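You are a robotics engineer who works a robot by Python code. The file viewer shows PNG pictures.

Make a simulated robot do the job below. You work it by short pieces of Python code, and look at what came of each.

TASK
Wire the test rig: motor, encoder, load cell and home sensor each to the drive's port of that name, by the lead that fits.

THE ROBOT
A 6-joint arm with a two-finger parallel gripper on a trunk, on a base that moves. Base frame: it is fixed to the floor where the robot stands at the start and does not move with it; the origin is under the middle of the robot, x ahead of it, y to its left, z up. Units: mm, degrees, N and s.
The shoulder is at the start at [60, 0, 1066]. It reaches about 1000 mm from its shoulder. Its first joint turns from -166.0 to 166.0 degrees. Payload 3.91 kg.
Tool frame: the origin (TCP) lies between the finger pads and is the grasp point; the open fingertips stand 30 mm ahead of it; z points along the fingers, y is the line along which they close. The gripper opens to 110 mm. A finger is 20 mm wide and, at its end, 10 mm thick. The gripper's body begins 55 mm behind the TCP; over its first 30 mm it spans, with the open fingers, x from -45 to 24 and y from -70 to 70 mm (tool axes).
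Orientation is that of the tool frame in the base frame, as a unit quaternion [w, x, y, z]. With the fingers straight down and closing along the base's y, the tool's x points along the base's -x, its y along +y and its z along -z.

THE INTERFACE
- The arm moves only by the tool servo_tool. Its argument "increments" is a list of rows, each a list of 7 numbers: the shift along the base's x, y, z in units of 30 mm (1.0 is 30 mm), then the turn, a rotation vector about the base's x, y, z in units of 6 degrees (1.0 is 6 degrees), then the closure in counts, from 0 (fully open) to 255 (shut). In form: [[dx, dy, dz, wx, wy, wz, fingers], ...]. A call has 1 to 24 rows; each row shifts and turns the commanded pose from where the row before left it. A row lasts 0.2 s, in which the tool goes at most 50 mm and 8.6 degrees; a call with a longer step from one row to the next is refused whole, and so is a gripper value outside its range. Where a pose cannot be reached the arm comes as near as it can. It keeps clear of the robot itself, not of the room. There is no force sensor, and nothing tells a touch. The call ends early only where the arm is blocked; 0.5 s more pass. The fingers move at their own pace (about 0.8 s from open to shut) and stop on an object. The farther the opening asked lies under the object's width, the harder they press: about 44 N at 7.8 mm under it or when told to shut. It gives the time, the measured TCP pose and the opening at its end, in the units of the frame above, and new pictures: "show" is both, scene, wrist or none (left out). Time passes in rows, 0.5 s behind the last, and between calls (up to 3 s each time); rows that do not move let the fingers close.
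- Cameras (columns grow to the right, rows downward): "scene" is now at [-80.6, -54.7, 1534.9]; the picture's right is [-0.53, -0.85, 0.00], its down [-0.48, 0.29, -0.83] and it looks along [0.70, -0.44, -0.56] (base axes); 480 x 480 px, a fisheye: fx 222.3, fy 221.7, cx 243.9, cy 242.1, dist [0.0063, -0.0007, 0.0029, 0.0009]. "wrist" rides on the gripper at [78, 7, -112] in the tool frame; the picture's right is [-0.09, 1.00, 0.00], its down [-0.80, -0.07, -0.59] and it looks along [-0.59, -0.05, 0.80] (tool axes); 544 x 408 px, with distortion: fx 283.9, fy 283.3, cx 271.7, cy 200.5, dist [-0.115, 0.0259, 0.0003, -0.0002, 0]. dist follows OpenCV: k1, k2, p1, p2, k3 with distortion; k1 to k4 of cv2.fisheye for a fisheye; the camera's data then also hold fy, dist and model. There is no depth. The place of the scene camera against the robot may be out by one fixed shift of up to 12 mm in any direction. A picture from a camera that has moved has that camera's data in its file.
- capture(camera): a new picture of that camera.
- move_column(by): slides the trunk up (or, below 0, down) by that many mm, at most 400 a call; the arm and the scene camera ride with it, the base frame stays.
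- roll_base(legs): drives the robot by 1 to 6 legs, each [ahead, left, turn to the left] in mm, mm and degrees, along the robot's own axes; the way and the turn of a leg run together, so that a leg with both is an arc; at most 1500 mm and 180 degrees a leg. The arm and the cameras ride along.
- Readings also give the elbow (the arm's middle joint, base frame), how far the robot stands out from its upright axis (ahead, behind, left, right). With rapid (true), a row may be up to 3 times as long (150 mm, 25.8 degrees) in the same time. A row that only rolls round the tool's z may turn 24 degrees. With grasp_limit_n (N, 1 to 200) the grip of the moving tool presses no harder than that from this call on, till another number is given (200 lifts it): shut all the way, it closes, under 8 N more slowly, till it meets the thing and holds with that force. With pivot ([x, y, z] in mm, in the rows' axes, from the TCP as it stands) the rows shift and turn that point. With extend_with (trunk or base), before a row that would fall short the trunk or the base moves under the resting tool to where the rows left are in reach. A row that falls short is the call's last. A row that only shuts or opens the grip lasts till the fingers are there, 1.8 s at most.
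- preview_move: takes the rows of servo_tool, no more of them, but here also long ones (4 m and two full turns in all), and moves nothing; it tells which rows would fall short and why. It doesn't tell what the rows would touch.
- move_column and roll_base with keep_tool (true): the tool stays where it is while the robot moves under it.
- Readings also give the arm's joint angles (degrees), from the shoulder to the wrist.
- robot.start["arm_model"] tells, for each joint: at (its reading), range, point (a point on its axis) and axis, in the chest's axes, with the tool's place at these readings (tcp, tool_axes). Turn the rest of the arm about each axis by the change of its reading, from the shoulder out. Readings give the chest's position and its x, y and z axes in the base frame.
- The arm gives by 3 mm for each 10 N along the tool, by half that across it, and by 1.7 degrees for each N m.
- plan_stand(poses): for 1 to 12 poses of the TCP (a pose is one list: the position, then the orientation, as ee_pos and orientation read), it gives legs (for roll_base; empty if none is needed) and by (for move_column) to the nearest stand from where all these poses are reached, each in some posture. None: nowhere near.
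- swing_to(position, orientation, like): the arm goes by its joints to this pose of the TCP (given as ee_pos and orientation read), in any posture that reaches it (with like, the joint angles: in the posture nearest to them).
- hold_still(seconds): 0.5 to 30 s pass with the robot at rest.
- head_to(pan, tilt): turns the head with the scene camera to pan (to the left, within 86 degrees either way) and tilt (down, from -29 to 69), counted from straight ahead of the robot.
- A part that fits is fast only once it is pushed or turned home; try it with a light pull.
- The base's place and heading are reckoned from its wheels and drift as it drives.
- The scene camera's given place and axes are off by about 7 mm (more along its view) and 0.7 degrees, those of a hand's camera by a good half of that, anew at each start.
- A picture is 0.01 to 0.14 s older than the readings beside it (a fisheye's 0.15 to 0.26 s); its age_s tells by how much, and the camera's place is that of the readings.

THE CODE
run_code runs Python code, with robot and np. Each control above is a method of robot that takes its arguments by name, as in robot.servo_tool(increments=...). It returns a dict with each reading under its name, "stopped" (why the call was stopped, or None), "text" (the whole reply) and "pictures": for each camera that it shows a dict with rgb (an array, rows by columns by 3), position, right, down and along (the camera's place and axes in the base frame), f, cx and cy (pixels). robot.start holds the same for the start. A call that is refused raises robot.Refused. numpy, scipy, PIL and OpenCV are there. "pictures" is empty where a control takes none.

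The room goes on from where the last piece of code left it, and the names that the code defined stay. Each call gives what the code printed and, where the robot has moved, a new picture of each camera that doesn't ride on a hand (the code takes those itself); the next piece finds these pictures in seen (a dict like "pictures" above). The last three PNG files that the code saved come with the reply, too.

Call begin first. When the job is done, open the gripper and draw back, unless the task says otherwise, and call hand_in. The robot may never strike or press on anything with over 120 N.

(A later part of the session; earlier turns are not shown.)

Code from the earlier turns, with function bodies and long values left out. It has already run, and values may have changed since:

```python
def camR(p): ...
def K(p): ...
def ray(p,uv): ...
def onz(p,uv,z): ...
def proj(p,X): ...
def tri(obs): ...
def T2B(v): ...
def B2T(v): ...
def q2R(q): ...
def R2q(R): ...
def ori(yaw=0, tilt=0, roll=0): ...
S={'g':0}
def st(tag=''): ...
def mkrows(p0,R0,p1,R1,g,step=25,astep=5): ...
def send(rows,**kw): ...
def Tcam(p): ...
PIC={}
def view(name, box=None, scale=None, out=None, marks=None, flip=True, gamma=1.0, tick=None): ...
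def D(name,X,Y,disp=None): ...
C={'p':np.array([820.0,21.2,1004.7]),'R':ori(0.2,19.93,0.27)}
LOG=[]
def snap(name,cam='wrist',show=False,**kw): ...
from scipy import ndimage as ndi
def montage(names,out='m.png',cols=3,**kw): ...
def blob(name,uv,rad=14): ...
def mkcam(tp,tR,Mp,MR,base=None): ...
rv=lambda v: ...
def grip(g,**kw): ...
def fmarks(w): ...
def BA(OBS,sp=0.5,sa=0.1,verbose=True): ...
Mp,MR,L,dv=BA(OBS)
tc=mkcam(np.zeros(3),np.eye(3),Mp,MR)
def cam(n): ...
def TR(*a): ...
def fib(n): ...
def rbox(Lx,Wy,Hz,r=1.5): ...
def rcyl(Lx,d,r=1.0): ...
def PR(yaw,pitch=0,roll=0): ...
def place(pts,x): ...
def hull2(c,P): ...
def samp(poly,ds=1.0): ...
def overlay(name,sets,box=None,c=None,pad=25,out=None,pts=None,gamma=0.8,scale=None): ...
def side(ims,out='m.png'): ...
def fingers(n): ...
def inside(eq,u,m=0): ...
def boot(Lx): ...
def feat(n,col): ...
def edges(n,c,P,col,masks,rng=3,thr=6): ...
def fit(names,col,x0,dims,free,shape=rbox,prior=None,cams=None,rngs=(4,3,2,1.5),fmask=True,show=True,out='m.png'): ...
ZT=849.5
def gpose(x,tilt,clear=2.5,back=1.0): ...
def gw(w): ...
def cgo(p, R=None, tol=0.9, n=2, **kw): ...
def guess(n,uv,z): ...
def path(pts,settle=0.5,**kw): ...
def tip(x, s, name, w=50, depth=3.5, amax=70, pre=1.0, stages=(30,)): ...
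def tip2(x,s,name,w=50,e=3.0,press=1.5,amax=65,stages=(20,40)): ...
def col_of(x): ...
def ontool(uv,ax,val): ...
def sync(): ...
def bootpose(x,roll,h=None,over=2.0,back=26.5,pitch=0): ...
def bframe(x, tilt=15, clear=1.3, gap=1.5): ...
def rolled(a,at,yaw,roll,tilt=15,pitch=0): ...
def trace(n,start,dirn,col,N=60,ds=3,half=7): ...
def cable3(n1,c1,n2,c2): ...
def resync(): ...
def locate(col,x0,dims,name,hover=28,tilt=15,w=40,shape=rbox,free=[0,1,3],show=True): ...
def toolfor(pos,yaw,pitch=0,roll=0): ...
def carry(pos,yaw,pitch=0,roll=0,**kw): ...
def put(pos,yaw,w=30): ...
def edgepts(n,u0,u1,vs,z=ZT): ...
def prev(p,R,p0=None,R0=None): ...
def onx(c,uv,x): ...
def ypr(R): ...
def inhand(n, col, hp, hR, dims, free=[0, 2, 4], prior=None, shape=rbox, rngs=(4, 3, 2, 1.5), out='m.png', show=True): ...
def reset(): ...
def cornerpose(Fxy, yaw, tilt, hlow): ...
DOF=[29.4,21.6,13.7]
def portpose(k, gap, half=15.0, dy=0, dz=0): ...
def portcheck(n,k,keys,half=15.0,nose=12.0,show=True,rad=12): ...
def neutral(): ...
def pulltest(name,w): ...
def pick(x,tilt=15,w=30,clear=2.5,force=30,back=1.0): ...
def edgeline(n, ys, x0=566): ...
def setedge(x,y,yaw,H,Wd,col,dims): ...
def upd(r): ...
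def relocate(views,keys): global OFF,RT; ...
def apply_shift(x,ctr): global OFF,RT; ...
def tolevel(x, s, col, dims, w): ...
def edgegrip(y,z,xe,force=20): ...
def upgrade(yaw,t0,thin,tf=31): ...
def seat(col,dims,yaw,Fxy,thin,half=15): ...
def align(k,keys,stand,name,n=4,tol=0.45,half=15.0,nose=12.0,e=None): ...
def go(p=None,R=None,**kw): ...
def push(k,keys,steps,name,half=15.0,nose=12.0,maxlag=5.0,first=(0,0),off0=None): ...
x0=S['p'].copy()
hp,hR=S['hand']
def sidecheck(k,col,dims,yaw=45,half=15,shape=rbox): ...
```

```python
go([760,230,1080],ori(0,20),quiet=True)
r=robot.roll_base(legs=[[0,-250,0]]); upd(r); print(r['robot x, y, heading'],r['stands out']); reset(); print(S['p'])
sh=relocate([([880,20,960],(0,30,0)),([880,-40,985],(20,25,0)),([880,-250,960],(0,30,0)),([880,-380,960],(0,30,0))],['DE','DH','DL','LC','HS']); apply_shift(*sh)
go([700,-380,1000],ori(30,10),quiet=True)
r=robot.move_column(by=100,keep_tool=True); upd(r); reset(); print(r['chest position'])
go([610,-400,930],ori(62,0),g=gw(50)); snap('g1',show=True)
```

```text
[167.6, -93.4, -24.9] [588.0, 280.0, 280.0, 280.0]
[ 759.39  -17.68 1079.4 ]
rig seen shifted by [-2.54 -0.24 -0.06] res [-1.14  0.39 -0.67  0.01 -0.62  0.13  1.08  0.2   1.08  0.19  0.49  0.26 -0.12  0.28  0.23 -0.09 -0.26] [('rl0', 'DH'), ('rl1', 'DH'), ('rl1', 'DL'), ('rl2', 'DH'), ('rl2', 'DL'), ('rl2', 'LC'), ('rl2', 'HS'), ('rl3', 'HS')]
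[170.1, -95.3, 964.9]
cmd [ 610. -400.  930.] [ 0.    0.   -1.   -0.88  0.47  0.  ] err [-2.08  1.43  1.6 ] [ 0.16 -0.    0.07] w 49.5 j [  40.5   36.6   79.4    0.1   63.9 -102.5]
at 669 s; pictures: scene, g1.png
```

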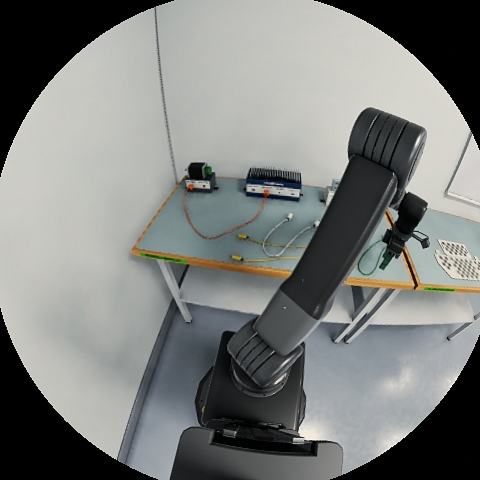

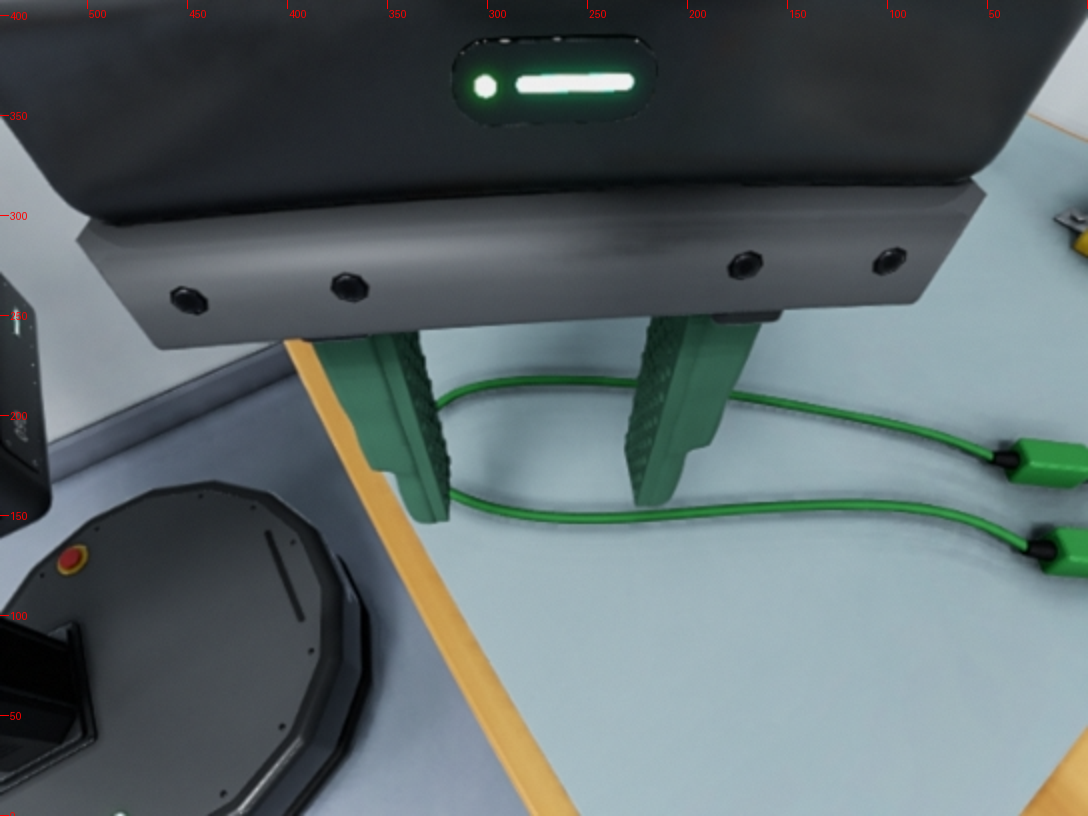

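```python
a=onz(cam('g1'),D('g1',420,450),ZT+2.3); print(a)
go([a[0],a[1],ZT+62],ori(62,0),g=gw(70)); snap('g2')
u=proj(cam('g2'),a); F=feat('g2','g'); row=ndi.gaussian_filter(F,1)[int(u[1]),int(u[0])-25:int(u[0])+25]; u0=np.array([int(u[0])-25+row.argmax(),int(u[1])])
t1=trace('g2',u0,(0,1),'g',N=14,ds=3,half=6); t2=trace('g2',u0,(0,-1),'g',N=14,ds=3,half=6)
P=onz(cam('g2'),np.r_[t2[::-1],t1[1:]],ZT+2.3); ax=PR(-28)[:,0]; j=(P@ax).argmin(); print(P[::2],P[j])
view('g2',marks=np.r_[t1,t2])
```

```text
[ 590.55 -336.01  851.8 ]
cmd [ 590.55 -336.01  911.5 ] [ 0.    0.   -1.   -0.88  0.47  0.  ] err [-0.17  1.78  1.2 ] [0.25 0.07 0.07] w 69.8 j [ 36.1  31.8  91.4   0.1  56.7 -98. ]
[[ 594.9  -361.35  851.8 ]
 [ 593.2  -358.08  851.8 ]
 [ 591.73 -354.66  851.8 ]
 [ 590.64 -351.01  851.8 ]
 [ 590.16 -347.15  851.8 ]
 [ 590.25 -343.15  851.8 ]
 [ 590.96 -338.92  851.8 ]
 [ 592.49 -334.82  851.8 ]
 [ 594.65 -330.99  851.8 ]
 [ 597.44 -327.44  851.8 ]
 [ 600.85 -324.33  851.8 ]
 [ 604.83 -321.91  851.8 ]
 [ 609.08 -319.99  851.8 ]
 [ 613.61 -318.9   851.8 ]] [ 593.49 -332.88  851.8 ]
at 671 s; pictures: scene, g2.png
```

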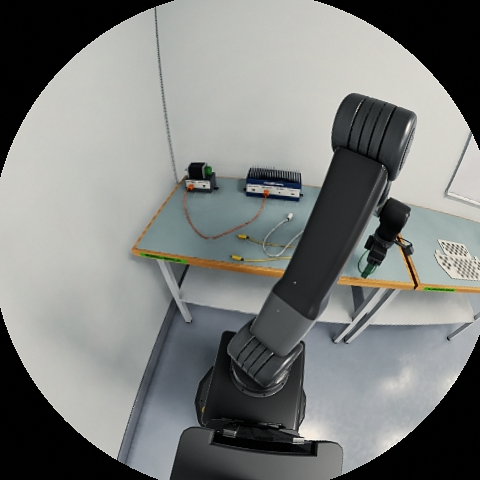

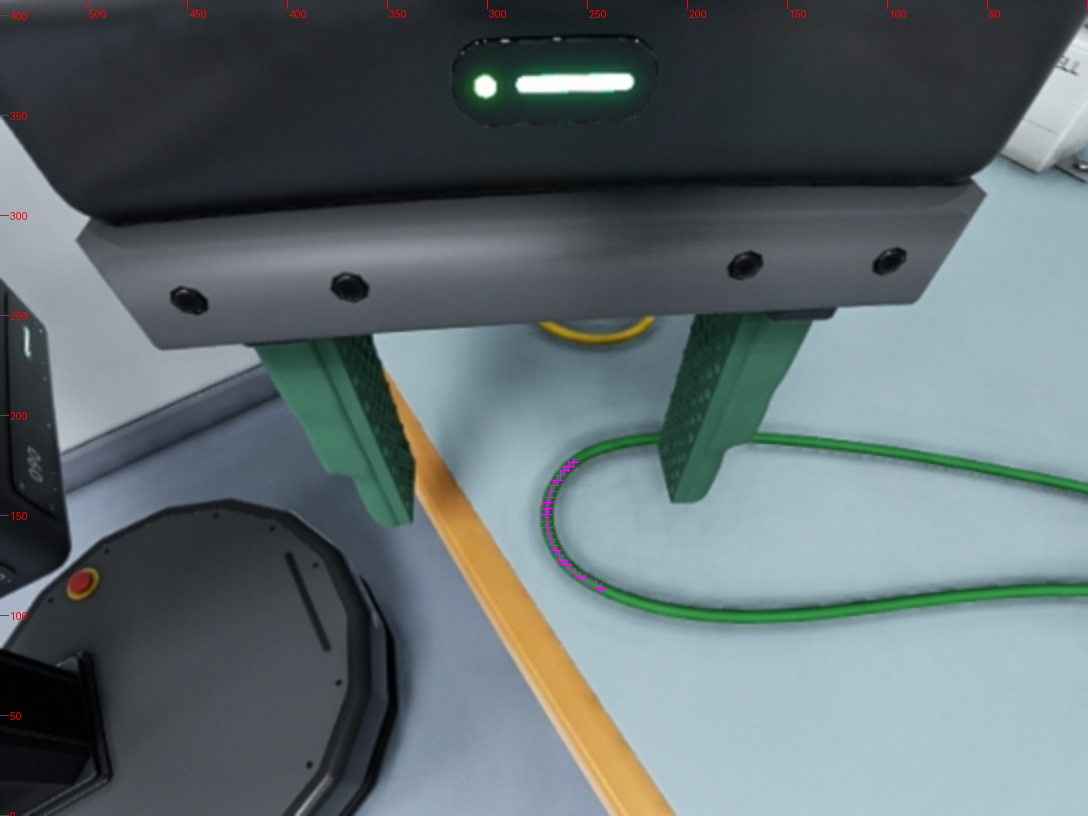

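```python
S['off']=C['p']-S['p']
go(np.array([594,-333,ZT+45])+S['off'],g=gw(22),quiet=True)
cgo([594,-333,ZT+32],step=6,tol=0.6,quiet=True); go(C['p']+[0,0,-2],step=2); grip(255,grasp_limit_n=10); snap('g3')
go(C['p']+[0,0,25],step=8,quiet=True); snap('g4')
go([640,-360,ZT+170],step=15,quiet=True); snap('g5'); go([680,-380,ZT+340],step=15); snap('g6')
montage(['g3','g4','g5','g6'],cols=2)
robot.head_to(pan=-25,tilt=35); snap('s1','scene'); view('s1',(120,100,400,340),flip=False)
```

```text
at [ 594.04 -332.63  881.  ] miss [ 0.04  0.37 -0.5 ]
cmd [ 594.17 -334.78  878.3 ] [ 0.    0.   -1.   -0.88  0.47  0.  ] err [-1.71  1.29  0.7 ] [-0.   -0.16 -0.43] w 22.0 j [ 35.7  34.9  93.    0.1  51.8 -97.2]
grip 255 w 3.8
cmd [ 680.  -380.  1189.5] [ 0.    0.   -1.   -0.88  0.47  0.  ] err [-0.77  2.24 -0.  ] [ 0.16 -0.   -0.43] w 3.8 j [ 34.3  32.9  42.6   0.1 104.5 -95.8]
at 689 s; pictures: scene, m.png, s1.png
```

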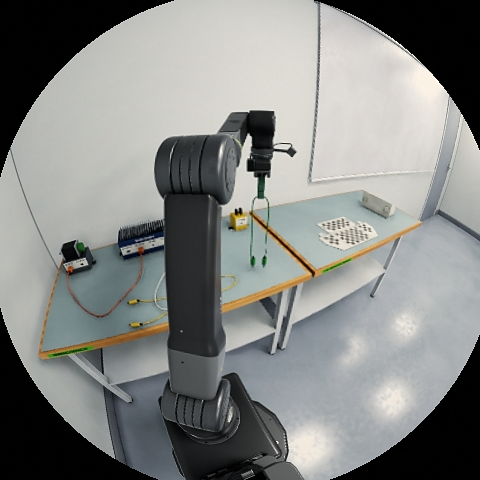

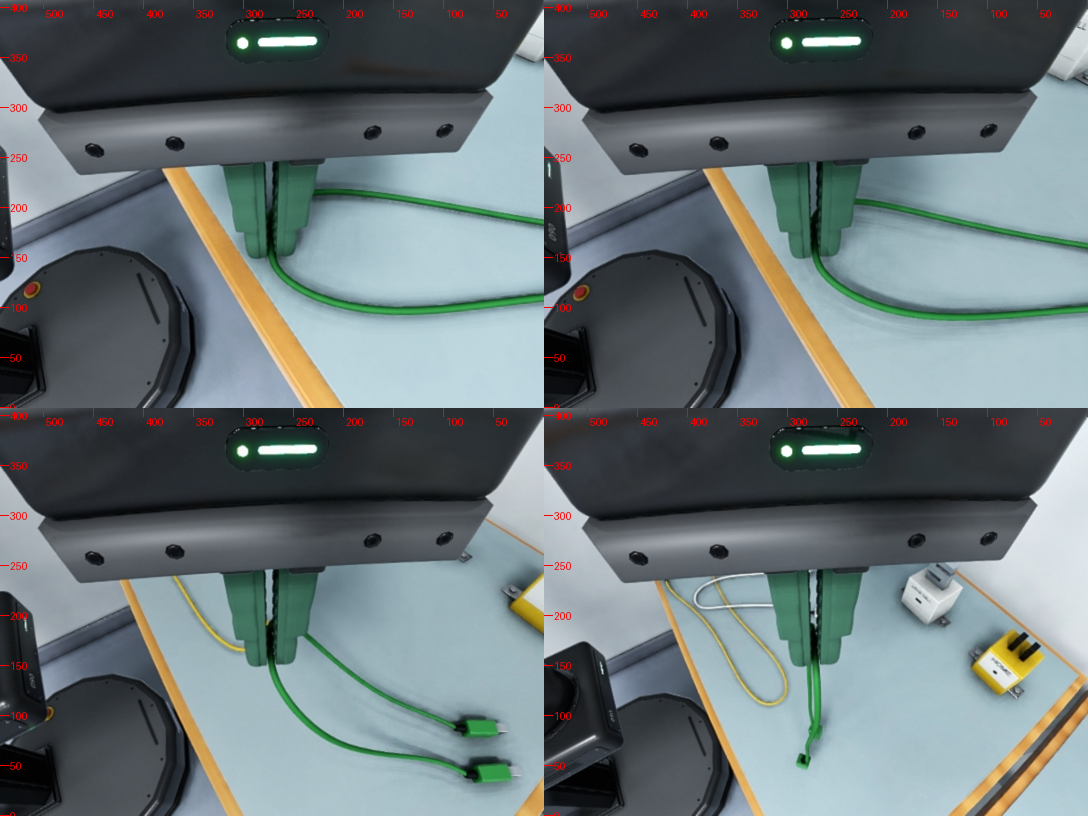

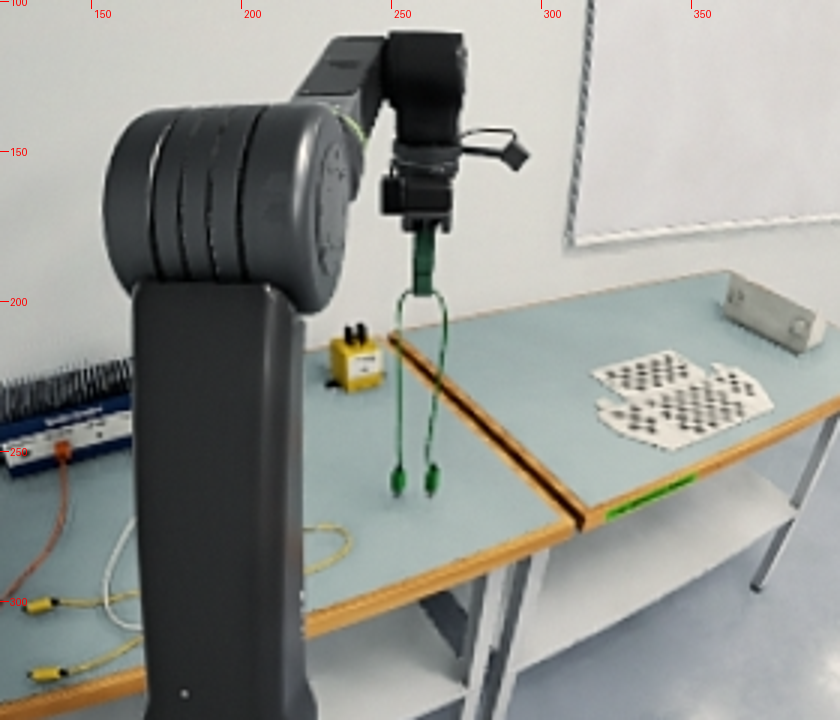

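```python
print('orange apex',onz(cam('v2'),D('v2',480,748),ZT+2))
c=cam('g6'); s=PIC['s1']; 
print(tri([(c,np.array([543.5-259,407.5-355])),(s,D('s1',432,494))]))
go([700,-380,1210],quiet=True); go([700,0,1210],ori(25,0),step=20,quiet=True); go([622,245,1210],ori(-7,0),step=15); upd(robot.hold_still(seconds=2)); snap('g3')
robot.head_to(pan=15,tilt=40)
go([622,245,1160],step=8,quiet=True); snap('g4')
montage(['g3','g4'],scale=2,box=(100,0,440,260)); snap('s1','scene'); view('s1',(100,100,380,340),flip=False)
```

```text
orange apex [675.7  243.95 851.5 ]
(array([ 653.86, -387.03,  897.3 ]), [array([ 0. , -0.3]), array([-0.1, -0. ])])
cmd [ 622.  245. 1210.] [ 0.    0.   -1.    0.12  0.99  0.  ] err [-2.81  1.73  0.2 ] [-0.17  0.32 -0.31] w 3.8 j [-43.7  17.3  60.9   0.1 102.1  51.1]
at 713 s; pictures: scene, m.png, s1.png
```

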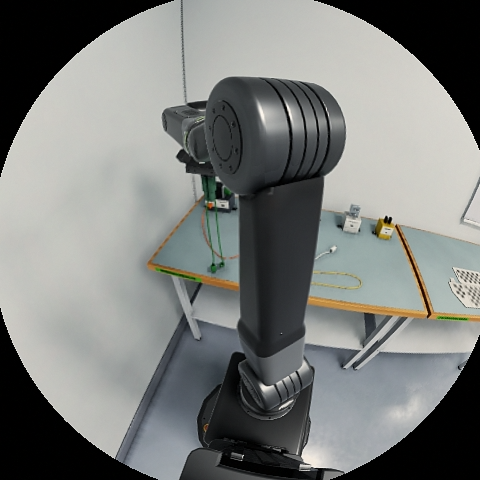

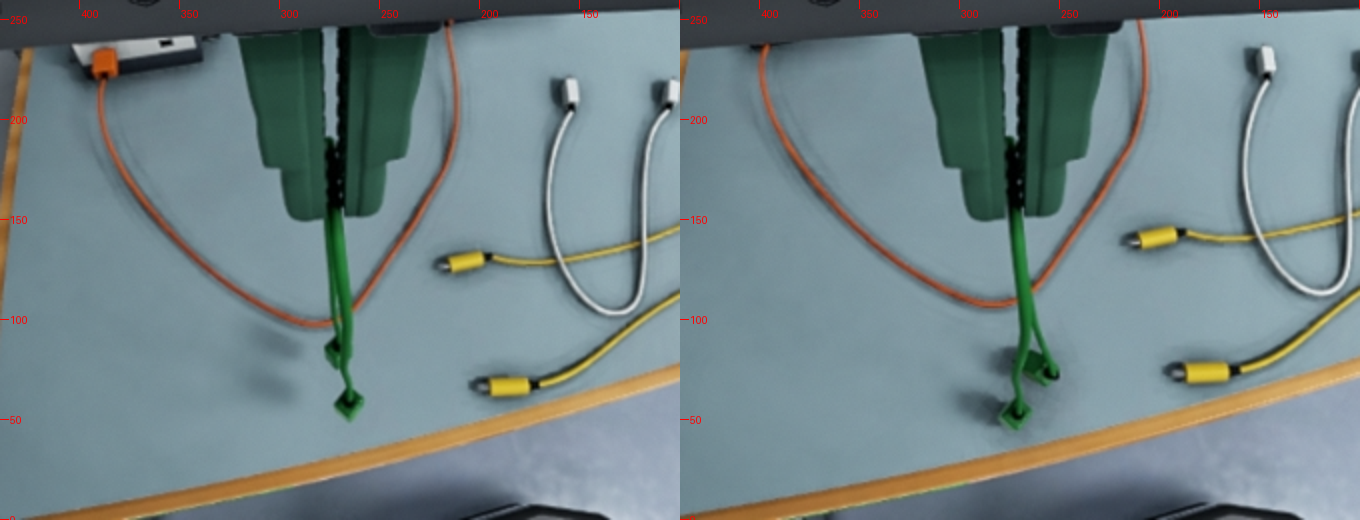

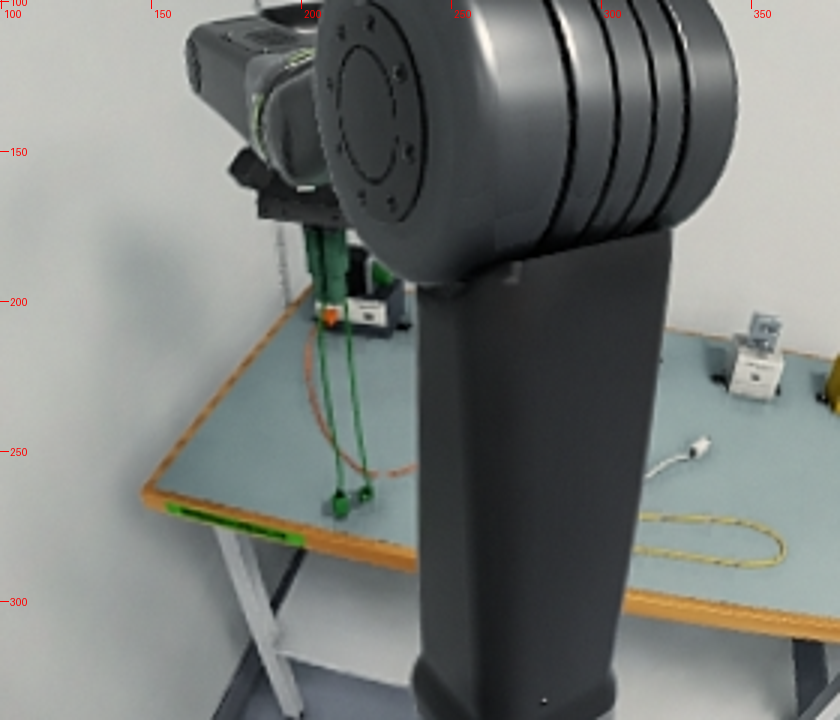

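```python
go([622,245,1185],step=10,quiet=True); go([622,205,1180],step=10,quiet=True)
go([623,265,1160],step=10,quiet=True,settle=0); go([626,330,1125],step=12,quiet=True); snap('g3')
go([632,400,1060],step=12,quiet=True); snap('g4'); go([640,455,975],step=12,quiet=True); snap('g5'); go([645,492,890],step=10); snap('g6')
montage(['g3','g4','g5','g6'],cols=2)
```

```text
cmd [645. 492. 890.] [ 0.    0.   -1.    0.12  0.99  0.  ] err [-2.03 -0.15 -0.5 ] [-0.23 -0.04 -0.17] w 3.8 j [-58.3  52.6  57.6  -0.2  69.9  65.8]
at 731 s; pictures: scene, m.png
```

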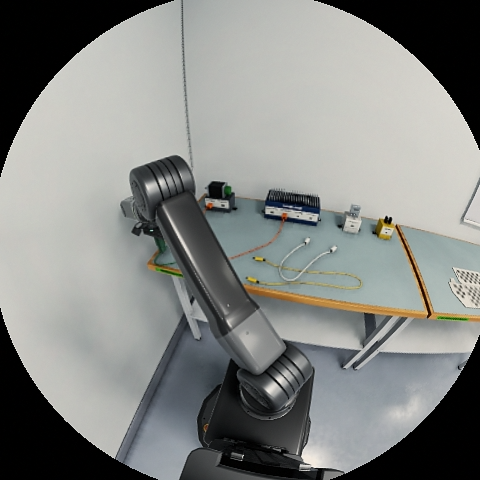

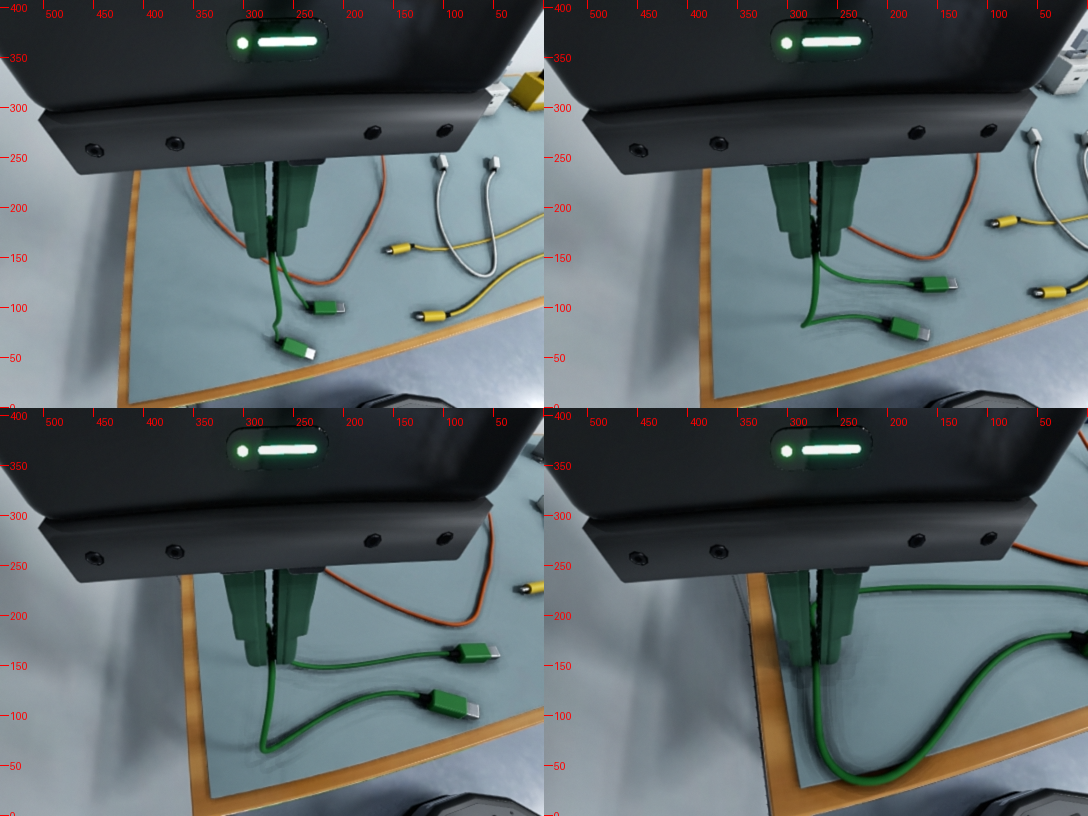

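```python
go([650,485,884],step=4,quiet=True); grip(gw(20),grasp_limit_n=30); go([650,485,940],step=10,quiet=True)
go([600,380,1060],ori(0,0),g=0); snap('v2',show=True)
```

```text
grip 209 w 19.7
cmd [ 600.  380. 1060.] [ 0.  0. -1.  0.  1.  0.] err [-1.4   0.52  1.1 ] [-0.09 -0.14 -0.56] w 109.7 j [-56.   29.2  68.5   0.   82.2  56.6]
at 738 s; pictures: scene, v2.png
```

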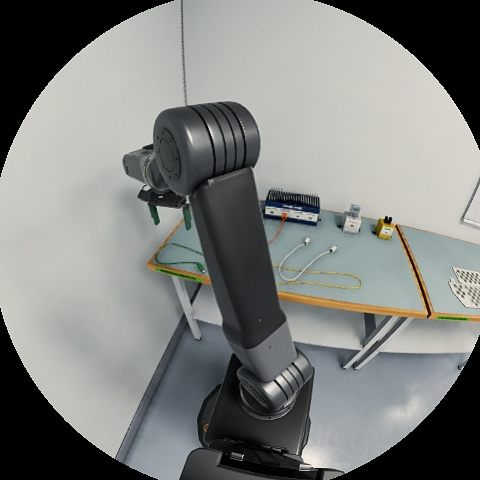

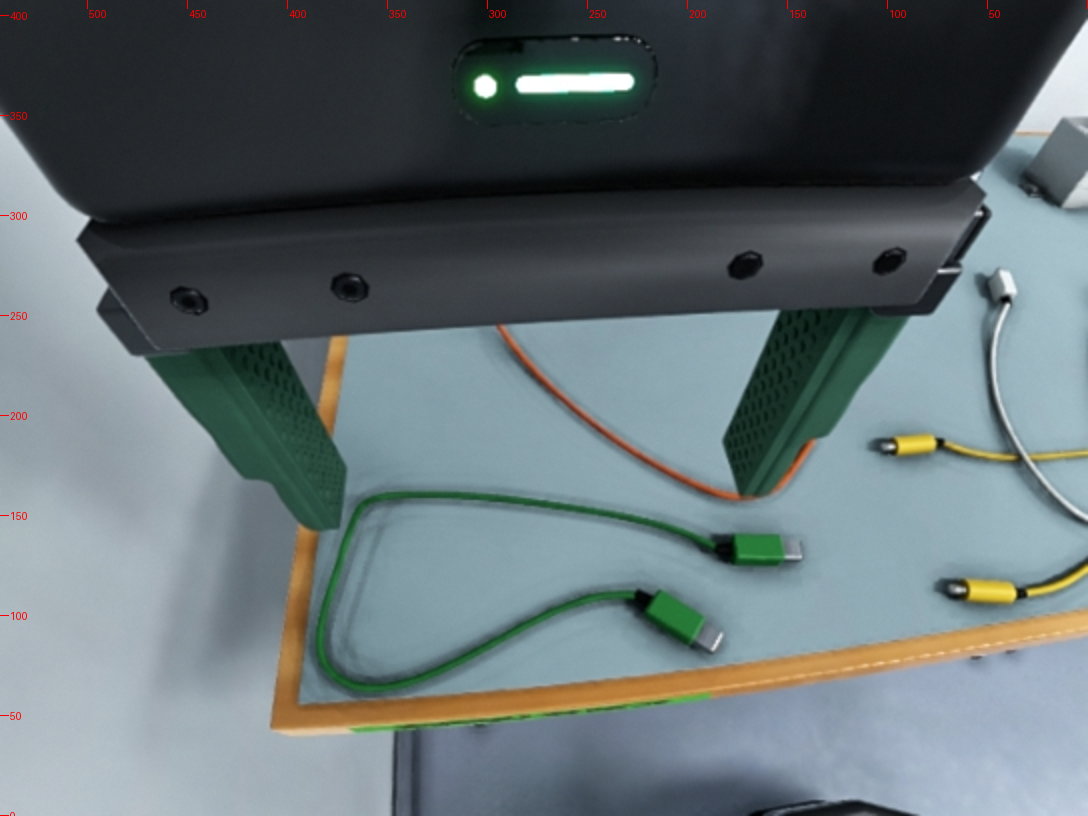

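```python
DG=[29.2,13.7,15.7]
a=onz(cam('v2'),D('v2',675,617),ZT+12); b=onz(cam('v2'),D('v2',757,550),ZT+12); print(a,b)
go([a[0]+5,a[1]+5,915],ori(-120,15),g=gw(70),quiet=True); snap('g1')
go([a[0]+5,a[1]+5,915],ori(-60,15),quiet=True); snap('g2')
G2=fit(['g1','g2'],'g',[a[0],a[1],ZT+8,-128,0,0],DG,list(range(9)),rngs=(8,5,3,2),out='m1.png')
montage(['g1','g2'],scale=3,box=(170,60,400,260))
```

```text
[603.38 306.72 861.5 ] [636.48 249.38 861.5 ]
fit [ 603.37  307.48  857.31 -130.11   -0.99    0.73   28.42   15.61   12.9 ] n [106, 129] med 0.1110784053674081
at 747 s; pictures: scene, m1.png, m.png
```

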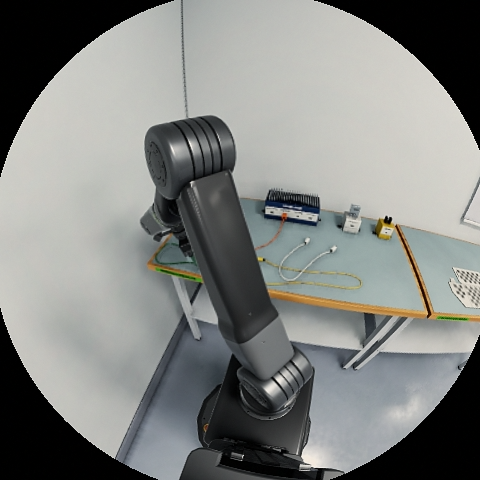

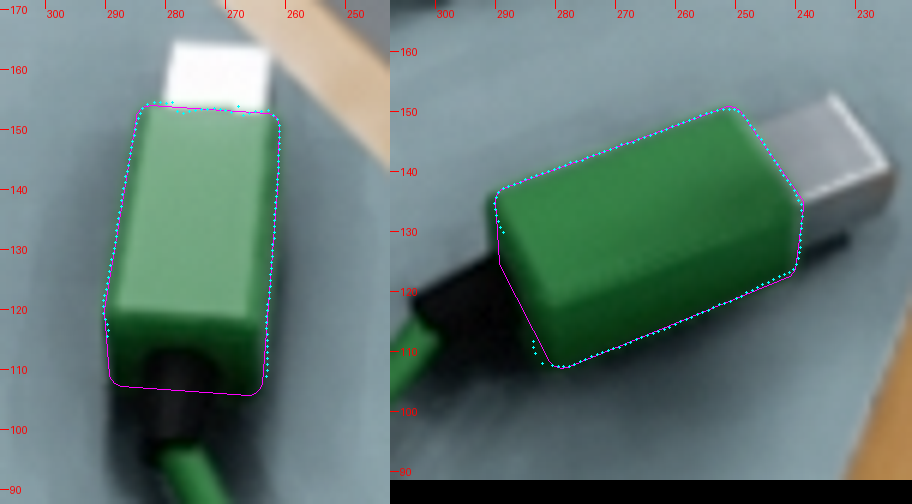

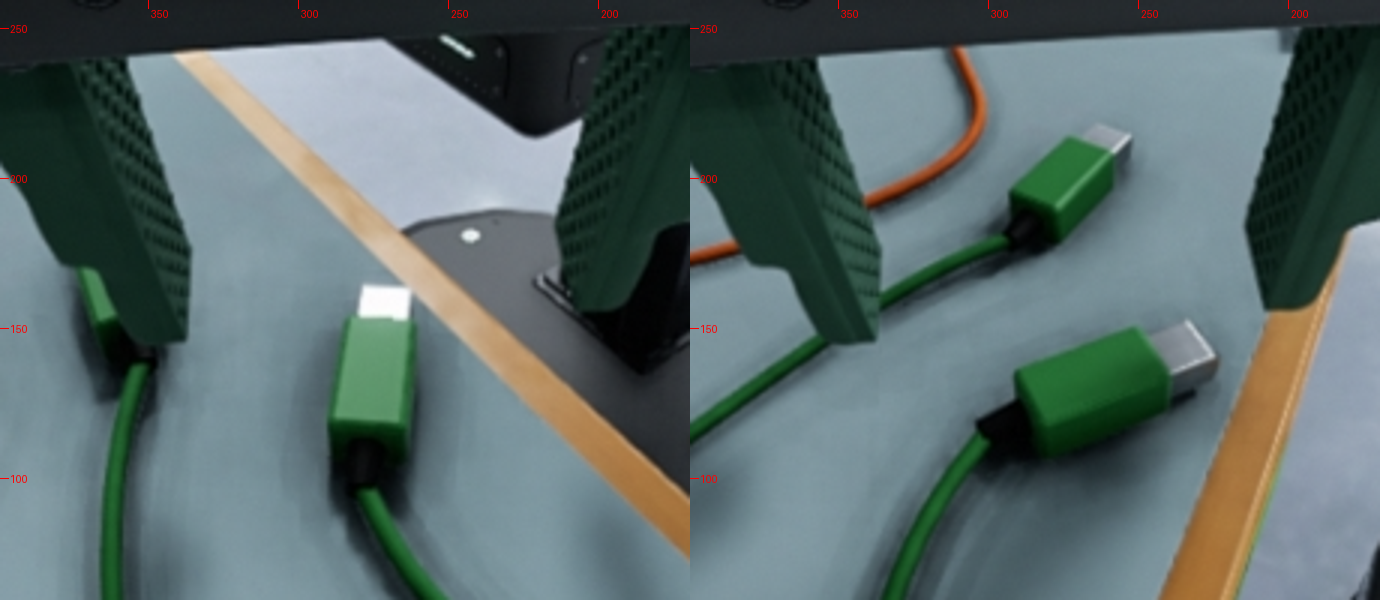

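```python
go([b[0]+5,b[1]+5,915],ori(-45,15),quiet=True); snap('g3')
go([b[0]+5,b[1]+5,915],ori(-100,15),quiet=True); snap('g4')
G1=fit(['g3','g4'],'g',[b[0],b[1],ZT+7.5,-97,0,0],[29,14.7,14.7],list(range(9)),rngs=(8,5,3,2),out='m1.png')
```

```text
fit [637.03 248.39 855.14 -98.6    1.15   0.99  28.47  15.62  12.68] n [122, 108] med 0.11207926532426882
at 752 s; pictures: scene, m1.png
```

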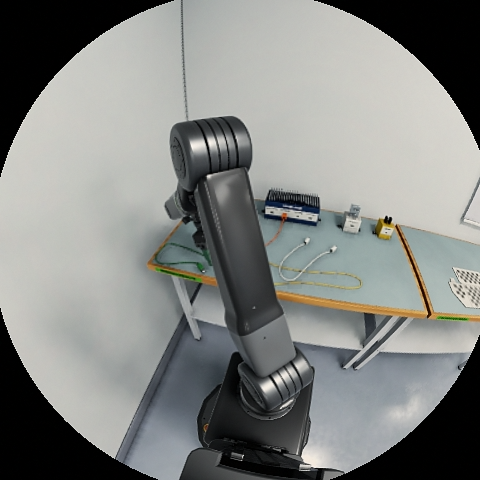

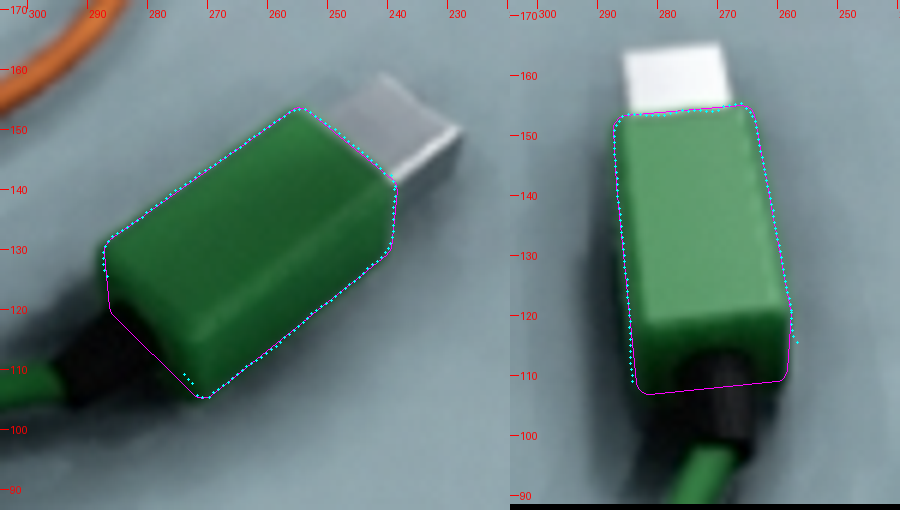

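```python
DGF=[28.6,15.6,12.8]
G1=np.r_[G1[:2],ZT+6.6,G1[3],0,0,DGF]
p,R=gpose(G1,30,2,2); print(robot.preview_move(increments=mkrows(C['p'],C['R'],p+[0,0,25],R,S['g']))['text'])
go(p+[0,0,25],R,g=gw(32)); snap('h1')
G1=fit(['h1'],'g',G1[:6],DGF,[0,1,3],rngs=(5,3,2),show=False)
def pick2(x,col,dims,tilt=30,w=30,clear=2.0,back=2.0,shape=rbox,force=200):
    pick(x,tilt,w,clear,15,back); grip(255,grasp_limit_n=force); snap('j5')
    hp,hR=S['hand']; x0=np.r_[S['p']+S['R']@hp,x[3],0,0]; x0[2]=x[2]
    y=fit(['j5'],col,x0,dims,[0,1,3],rngs=(4,3,2),fmask=False,shape=shape,out='m1.png')
    hp2=S['R'].T@(y[:3]-S['p']); print('hand by pick',hp,'by picture',hp2,'TCP z',S['p'][2]); hp2[1]=0; S['hand']=(hp2,hR); S['off']=C['p']-S['p']
pick2(G1,'g',DGF)
```

```text
every row is in reach
cmd [639.6  265.43 907.48] [-0.07 -0.49 -0.87  0.99 -0.15  0.  ] err [-2.88  0.22  1.42] [ 0.19  0.29 -0.6 ] w 34.6 j [-50.1  43.7  79.3 -14.6  83.5 154.4]
fit [636.75 246.21 856.1  -99.35   0.     0.    28.6   15.6   12.8 ] n [91] med 0.21644920618153662
  at [640.23 262.87 882.2 ] miss [ 0.69 -0.34 -0.28]
grip 255 w 15.4
grip 255 w 14.4
fit [ 636.89  248.45  856.1  -100.      0.      0.     28.6    15.6    12.8 ] n [90] med 0.28470405068887317
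hand by pick [-1.24  0.   30.8 ] by picture [ 0.34 -0.25 29.88] TCP z 882.0999999999999
at 762 s; pictures: scene, m1.png
```

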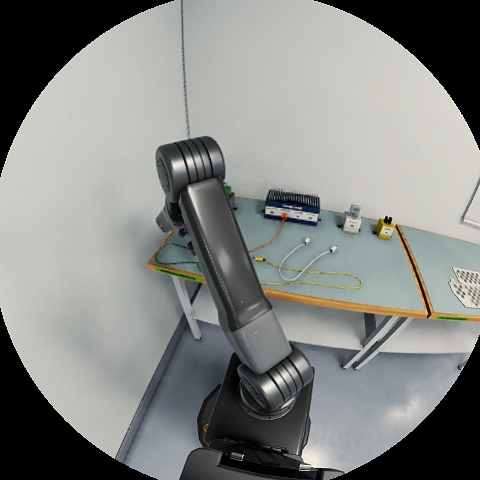

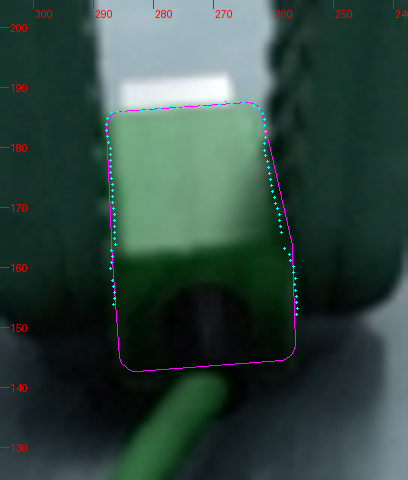

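```python
def syncR(n=6):
    m=np.mean([l[3] for l in LOG[-n:]],0); print('orientation bias',m); C['R']=rv(m)@C['R']
go(C['p']+[0,0,50],step=10,quiet=True); syncR()
carry([730,270,925],-65,quiet=True); carry([840,335,915],-20,quiet=True)
p,R=portpose('ME',38); go(p+S['off'],R,quiet=True); cgo(p,R); snap('p1')
view('p1',out='z1.png')
e,off=portcheck('p1','ME',['ME'],rad=14)
inhand('p1','g',*S['hand'],DGF,show=False)
```

```text
orientation bias [ 0.05  0.23 -0.38]
cmd [918.71 347.08 915.69] [ 0.5   0.   -0.87  0.    1.    0.  ] err [-4.21 -0.69  0.21] [ 0.1  -0.16 -0.13] w 14.4 j [-37.9  56.2  55.  -25.   46.9  51.8]
  at [915.43 347.7  914.9 ] miss [ 0.34 -0.27 -0.92]
p1 port seen off [ 6.22 -0.57] | tip - port [-25.59  -6.54  -0.23] axis [ 1. -0.  0.]
fit [ 12.83   0.   -25.34   0.     2.35   0.    28.6   15.6   12.8 ] n [32] med 0.09399928360059329
in hand: centre [ 1.56  0.   28.37] tilt 27.650017909985166 yaw,roll 0.0 0.0
at 774 s; pictures: scene, z1.png, p1.png
```

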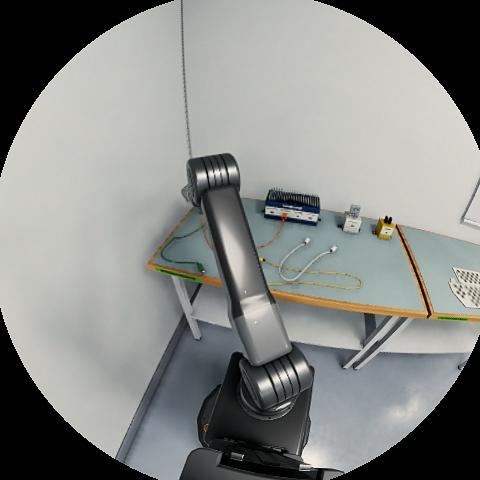

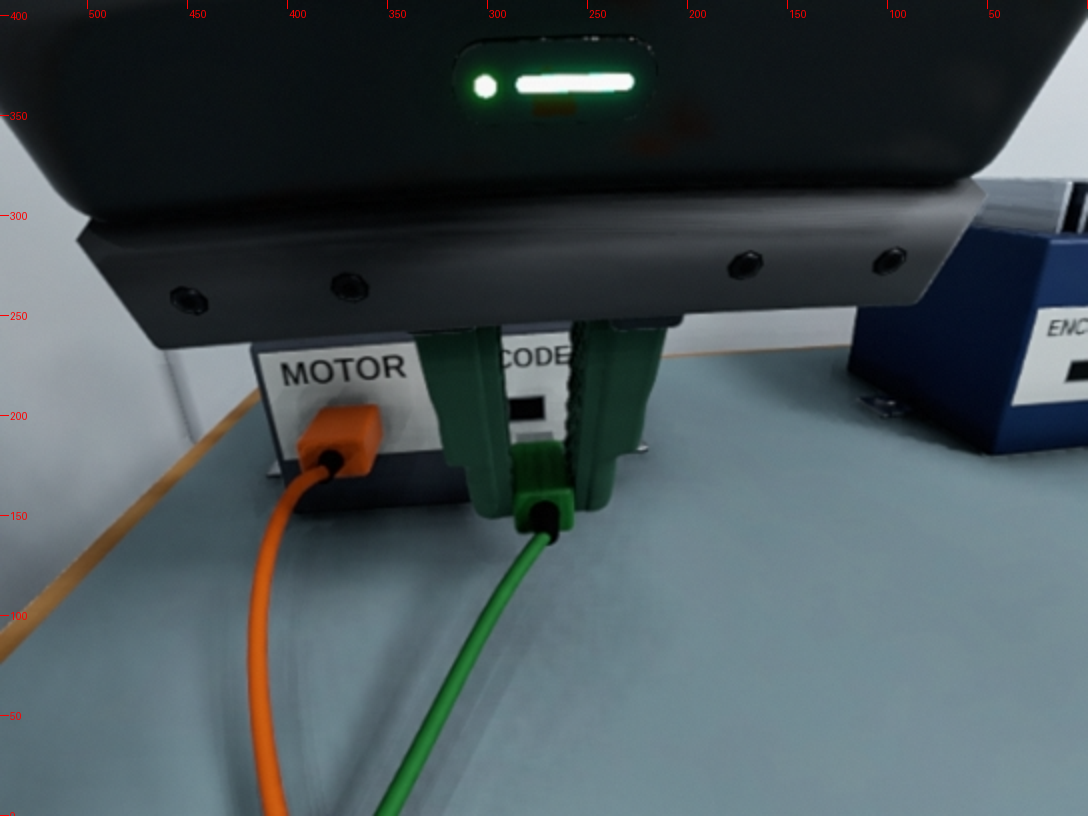

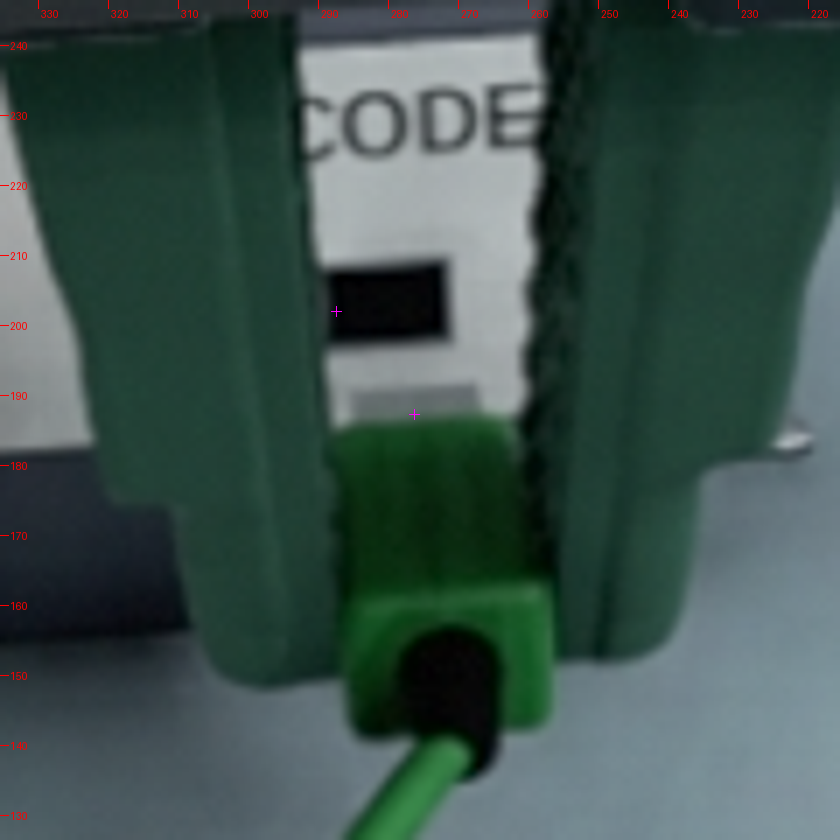

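```python
def facemap(n,k,hy=14,hz=11,res=0.1):
    ys=np.arange(-hy,hy,res); zs=np.arange(-hz,hz,res); Y,Z=np.meshgrid(ys,zs)
    u=proj(cam(n),np.c_[np.full(Y.size,L[k][0]),Y.ravel()+L[k][1],Z.ravel()+L[k][2]])
    g=PIC[n]['rgb'].astype(float).mean(2); return ys,zs,ndi.map_coordinates(g,[u[:,1],u[:,0]],order=3,mode='nearest').reshape(Y.shape)
def cross(t,f,t0,s,rng=3.5):
    # from the dark inside at t0 outward (s): half-level crossing
    j=np.argmin(abs(t-t0)); lo=f[j]; seg=np.arange(j,len(t)) if s>0 else np.arange(j,-1,-1)
    k=seg[np.argmax(f[seg]>lo+35)]; hi=f[seg][(abs(t[seg]-t[k])<2.2)].max()
    if hi<lo+50: return np.nan
    m=seg[np.argmax(f[seg]>(lo+hi)/2)]; return t[m]-s*0.05
def holeedges(n,k,c0=(0,0)):
    ys,zs,G=facemap(n,k); cy,cz=c0
    for it in range(2):
        fz=G[:,abs(ys-cy)<2].mean(1); zt,zb=cross(zs,fz,cz,1),cross(zs,fz,cz,-1)
        if np.isfinite(zt+zb): cz=(zt+zb)/2
        fy=G[abs(zs-cz)<1].mean(0); yl,yr=cross(ys,fy,cy,1),cross(ys,fy,cy,-1)
    return np.array([yl,yr,zt,zb])
for n,k in (('d9','ME'),('d8','DE'),('d3','DE'),('d3','DL'),('d4','LC'),('d6','HS'),('d0','DH'),('p1','ME')):
    h=holeedges(n,k); print(n,k,h,'size',h[0]-h[1],h[2]-h[3])
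```

```text
d9 ME [ 6.65 -6.65  4.65 -4.55] size 13.299999999999951 9.199999999999967
d8 DE [ 6.65 -6.55  4.65 -4.75] size 13.199999999999951 9.399999999999967
d3 DE [ 6.65 -6.65  4.75 -4.75] size 13.299999999999951 9.499999999999966
d3 DL [ 6.65 -6.75  2.85 -2.85] size 13.39999999999995 5.69999999999998
d4 LC [ 6.65 -6.75  2.95 -2.95] size 13.39999999999995 5.899999999999979
d6 HS [ 3.25 -3.25  2.95 -2.95] size 6.499999999999979 5.899999999999979
d0 DH [ 3.25 -3.15  2.95 -2.95] size 6.399999999999979 5.899999999999979
p1 ME [  nan -5.75  4.35 -5.05] size nan 9.399999999999967
at 774 s; pictures: none, as the robot has not moved
```

```python
HS_={'ME':(6.62,4.68),'DE':(6.62,4.68),'DL':(6.68,2.88),'LC':(6.68,2.88),'DH':(3.22,2.95),'HS':(3.22,2.95)}
def portcheck2(n,k,half=15.0,nose=12.0,show=True,usebottom=False,c0=(0,0.8)):
    c=cam(n); p=PIC[n]; h=holeedges(n,k,c0); hy,hz=HS_[k]
    oy=h[1]+hy if not abs(h[0]-h[1]-2*hy)<0.5 else (h[0]+h[1])/2
    oz=(h[2]+h[3])/2 if abs(h[2]-h[3]-2*hz)<0.4 else h[2]-hz
    off=np.array([0,oy,oz]); hp,hR=S['hand']; ctr=p['tp']+p['tR']@hp; Rp=p['tR']@hR; tipp=ctr+Rp[:,0]*(half+nose)
    e=tipp-(L[k]+off); print(n,'edges',h,'| tip - port',e,'yaw,pitch,roll',np.degrees([Rp[1,0],Rp[2,0],Rp[2,1]]))
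    if show:
        u=proj(c,tipp); view(n,(u[0]-45,u[1]-55,u[0]+45,u[1]+40),scale=9,marks=[proj(c,L[k]+off),u],gamma=0.8)
    return e
def align2(k,stand,name,n=4,tol=0.3,half=15.0,nose=12.0,e=None):
    for i in range(n):
        if e is not None: go(C['p']-(e+[stand,0,0])*([1,1,1] if i==0 else [0,0.8,0.8]),step=4,quiet=True)
        snap(name); e=portcheck2(name,k,half,nose)
        if np.abs(e[1:]).max()<tol: break
    return e
S['hand']=inhand('p1','g',*S['hand'],DGF,prior=[0.5,1,0.5,1,1,1,1,1,1],out='m1.png')
e=portcheck2('p1','ME',show=False)
e=align2('ME',10,'p2',e=e)
```

```text
fit [ 13.65   0.   -25.86   0.     2.97   0.    28.6   15.6   12.8 ] n [32] med 0.1509882069419547
in hand: centre [ 1.11  0.   29.22] tilt 27.034124465845274 yaw,roll 0.0 0.0
p1 edges [  nan -5.75  4.35 -5.05] | tip - port [-26.63  -1.19   1.13] yaw,pitch,roll [-0.13  3.12  0.1 ]
p2 edges [  nan -6.25  4.95 -1.65] | tip - port [-8.83 -0.74  0.11] yaw,pitch,roll [-0.13  3.12  0.1 ]
p2 edges [ 7.85 -5.35  4.45 -2.45] | tip - port [-9.72  0.06  0.21] yaw,pitch,roll [-0.13  3.12  0.1 ]
at 777 s; pictures: scene, m1.png, p2.png
```

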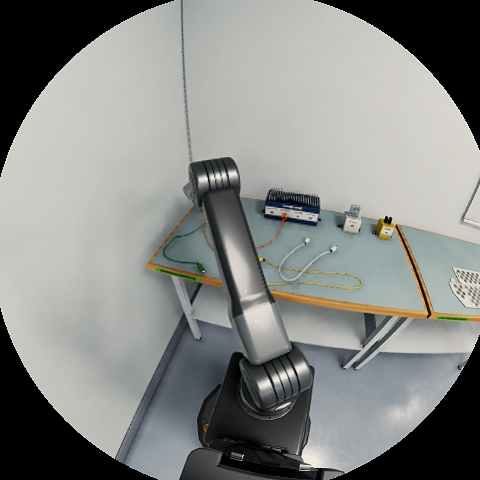

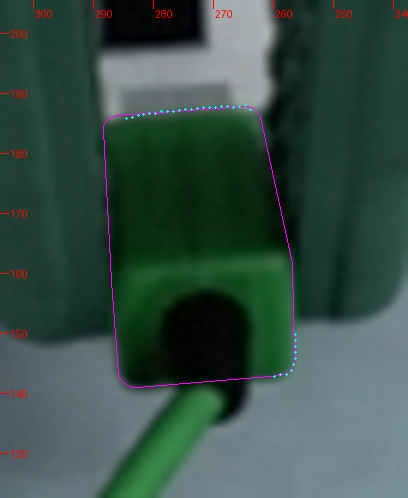

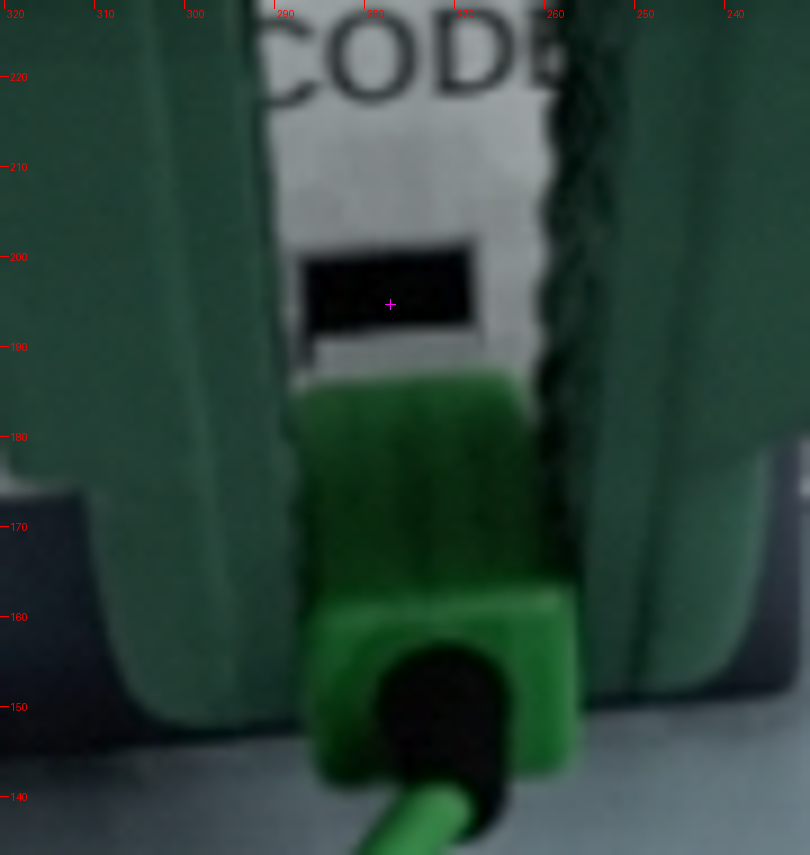

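```python
hp,hR=S['hand']; print(proj(tc,[hp+hR@[26,0,4.1],hp+hR@[27,0,2.9]]))
def push2(k,steps,name,half=15.0,nose=12.0,maxlag=4.0,first=(0,0),off0=None,box=(225,130,325,240)):
    if off0 is None: off0=C['p']-S['p']
    S['off']=off0; ns=[]; S['pushing']=True
    try:
        for i,d in enumerate(steps):
            go(C['p']+[d,*(first if i==0 else (0,0))],step=2,quiet=True); ns.append(name+str(i)); snap(ns[-1])
            hp,hR=S['hand']; e=S['p']+S['R']@(hp+hR[:,0]*(half+nose))-L[k]; lag=C['p']-S['p']-off0
            print('   tip',e,'lag',lag,'w',S['w'])
            if lag[0]>maxlag: break
    finally: S['pushing']=False
    montage(ns[-6:],box=box,scale=5,cols=3,gamma=0.75)
push2('ME',[5,2.5,2.5,2.5],'q',maxlag=3)
```

```text
[[276.51 193.62]
 [276.52 192.7 ]]
   tip [-4.46  0.9  -0.72] lag [-0.27  0.4   0.7 ] w 14.4
   tip [-1.41  1.   -0.42] lag [-0.81  0.3   0.4 ] w 14.4
   tip [0.66 1.31 0.38] lag [-0.38 -0.   -0.4 ] w 14.4
   tip [2.53 0.57 0.8 ] lag [ 0.26  0.67 -0.8 ] w 14.4
at 782 s; pictures: scene, m.png
```

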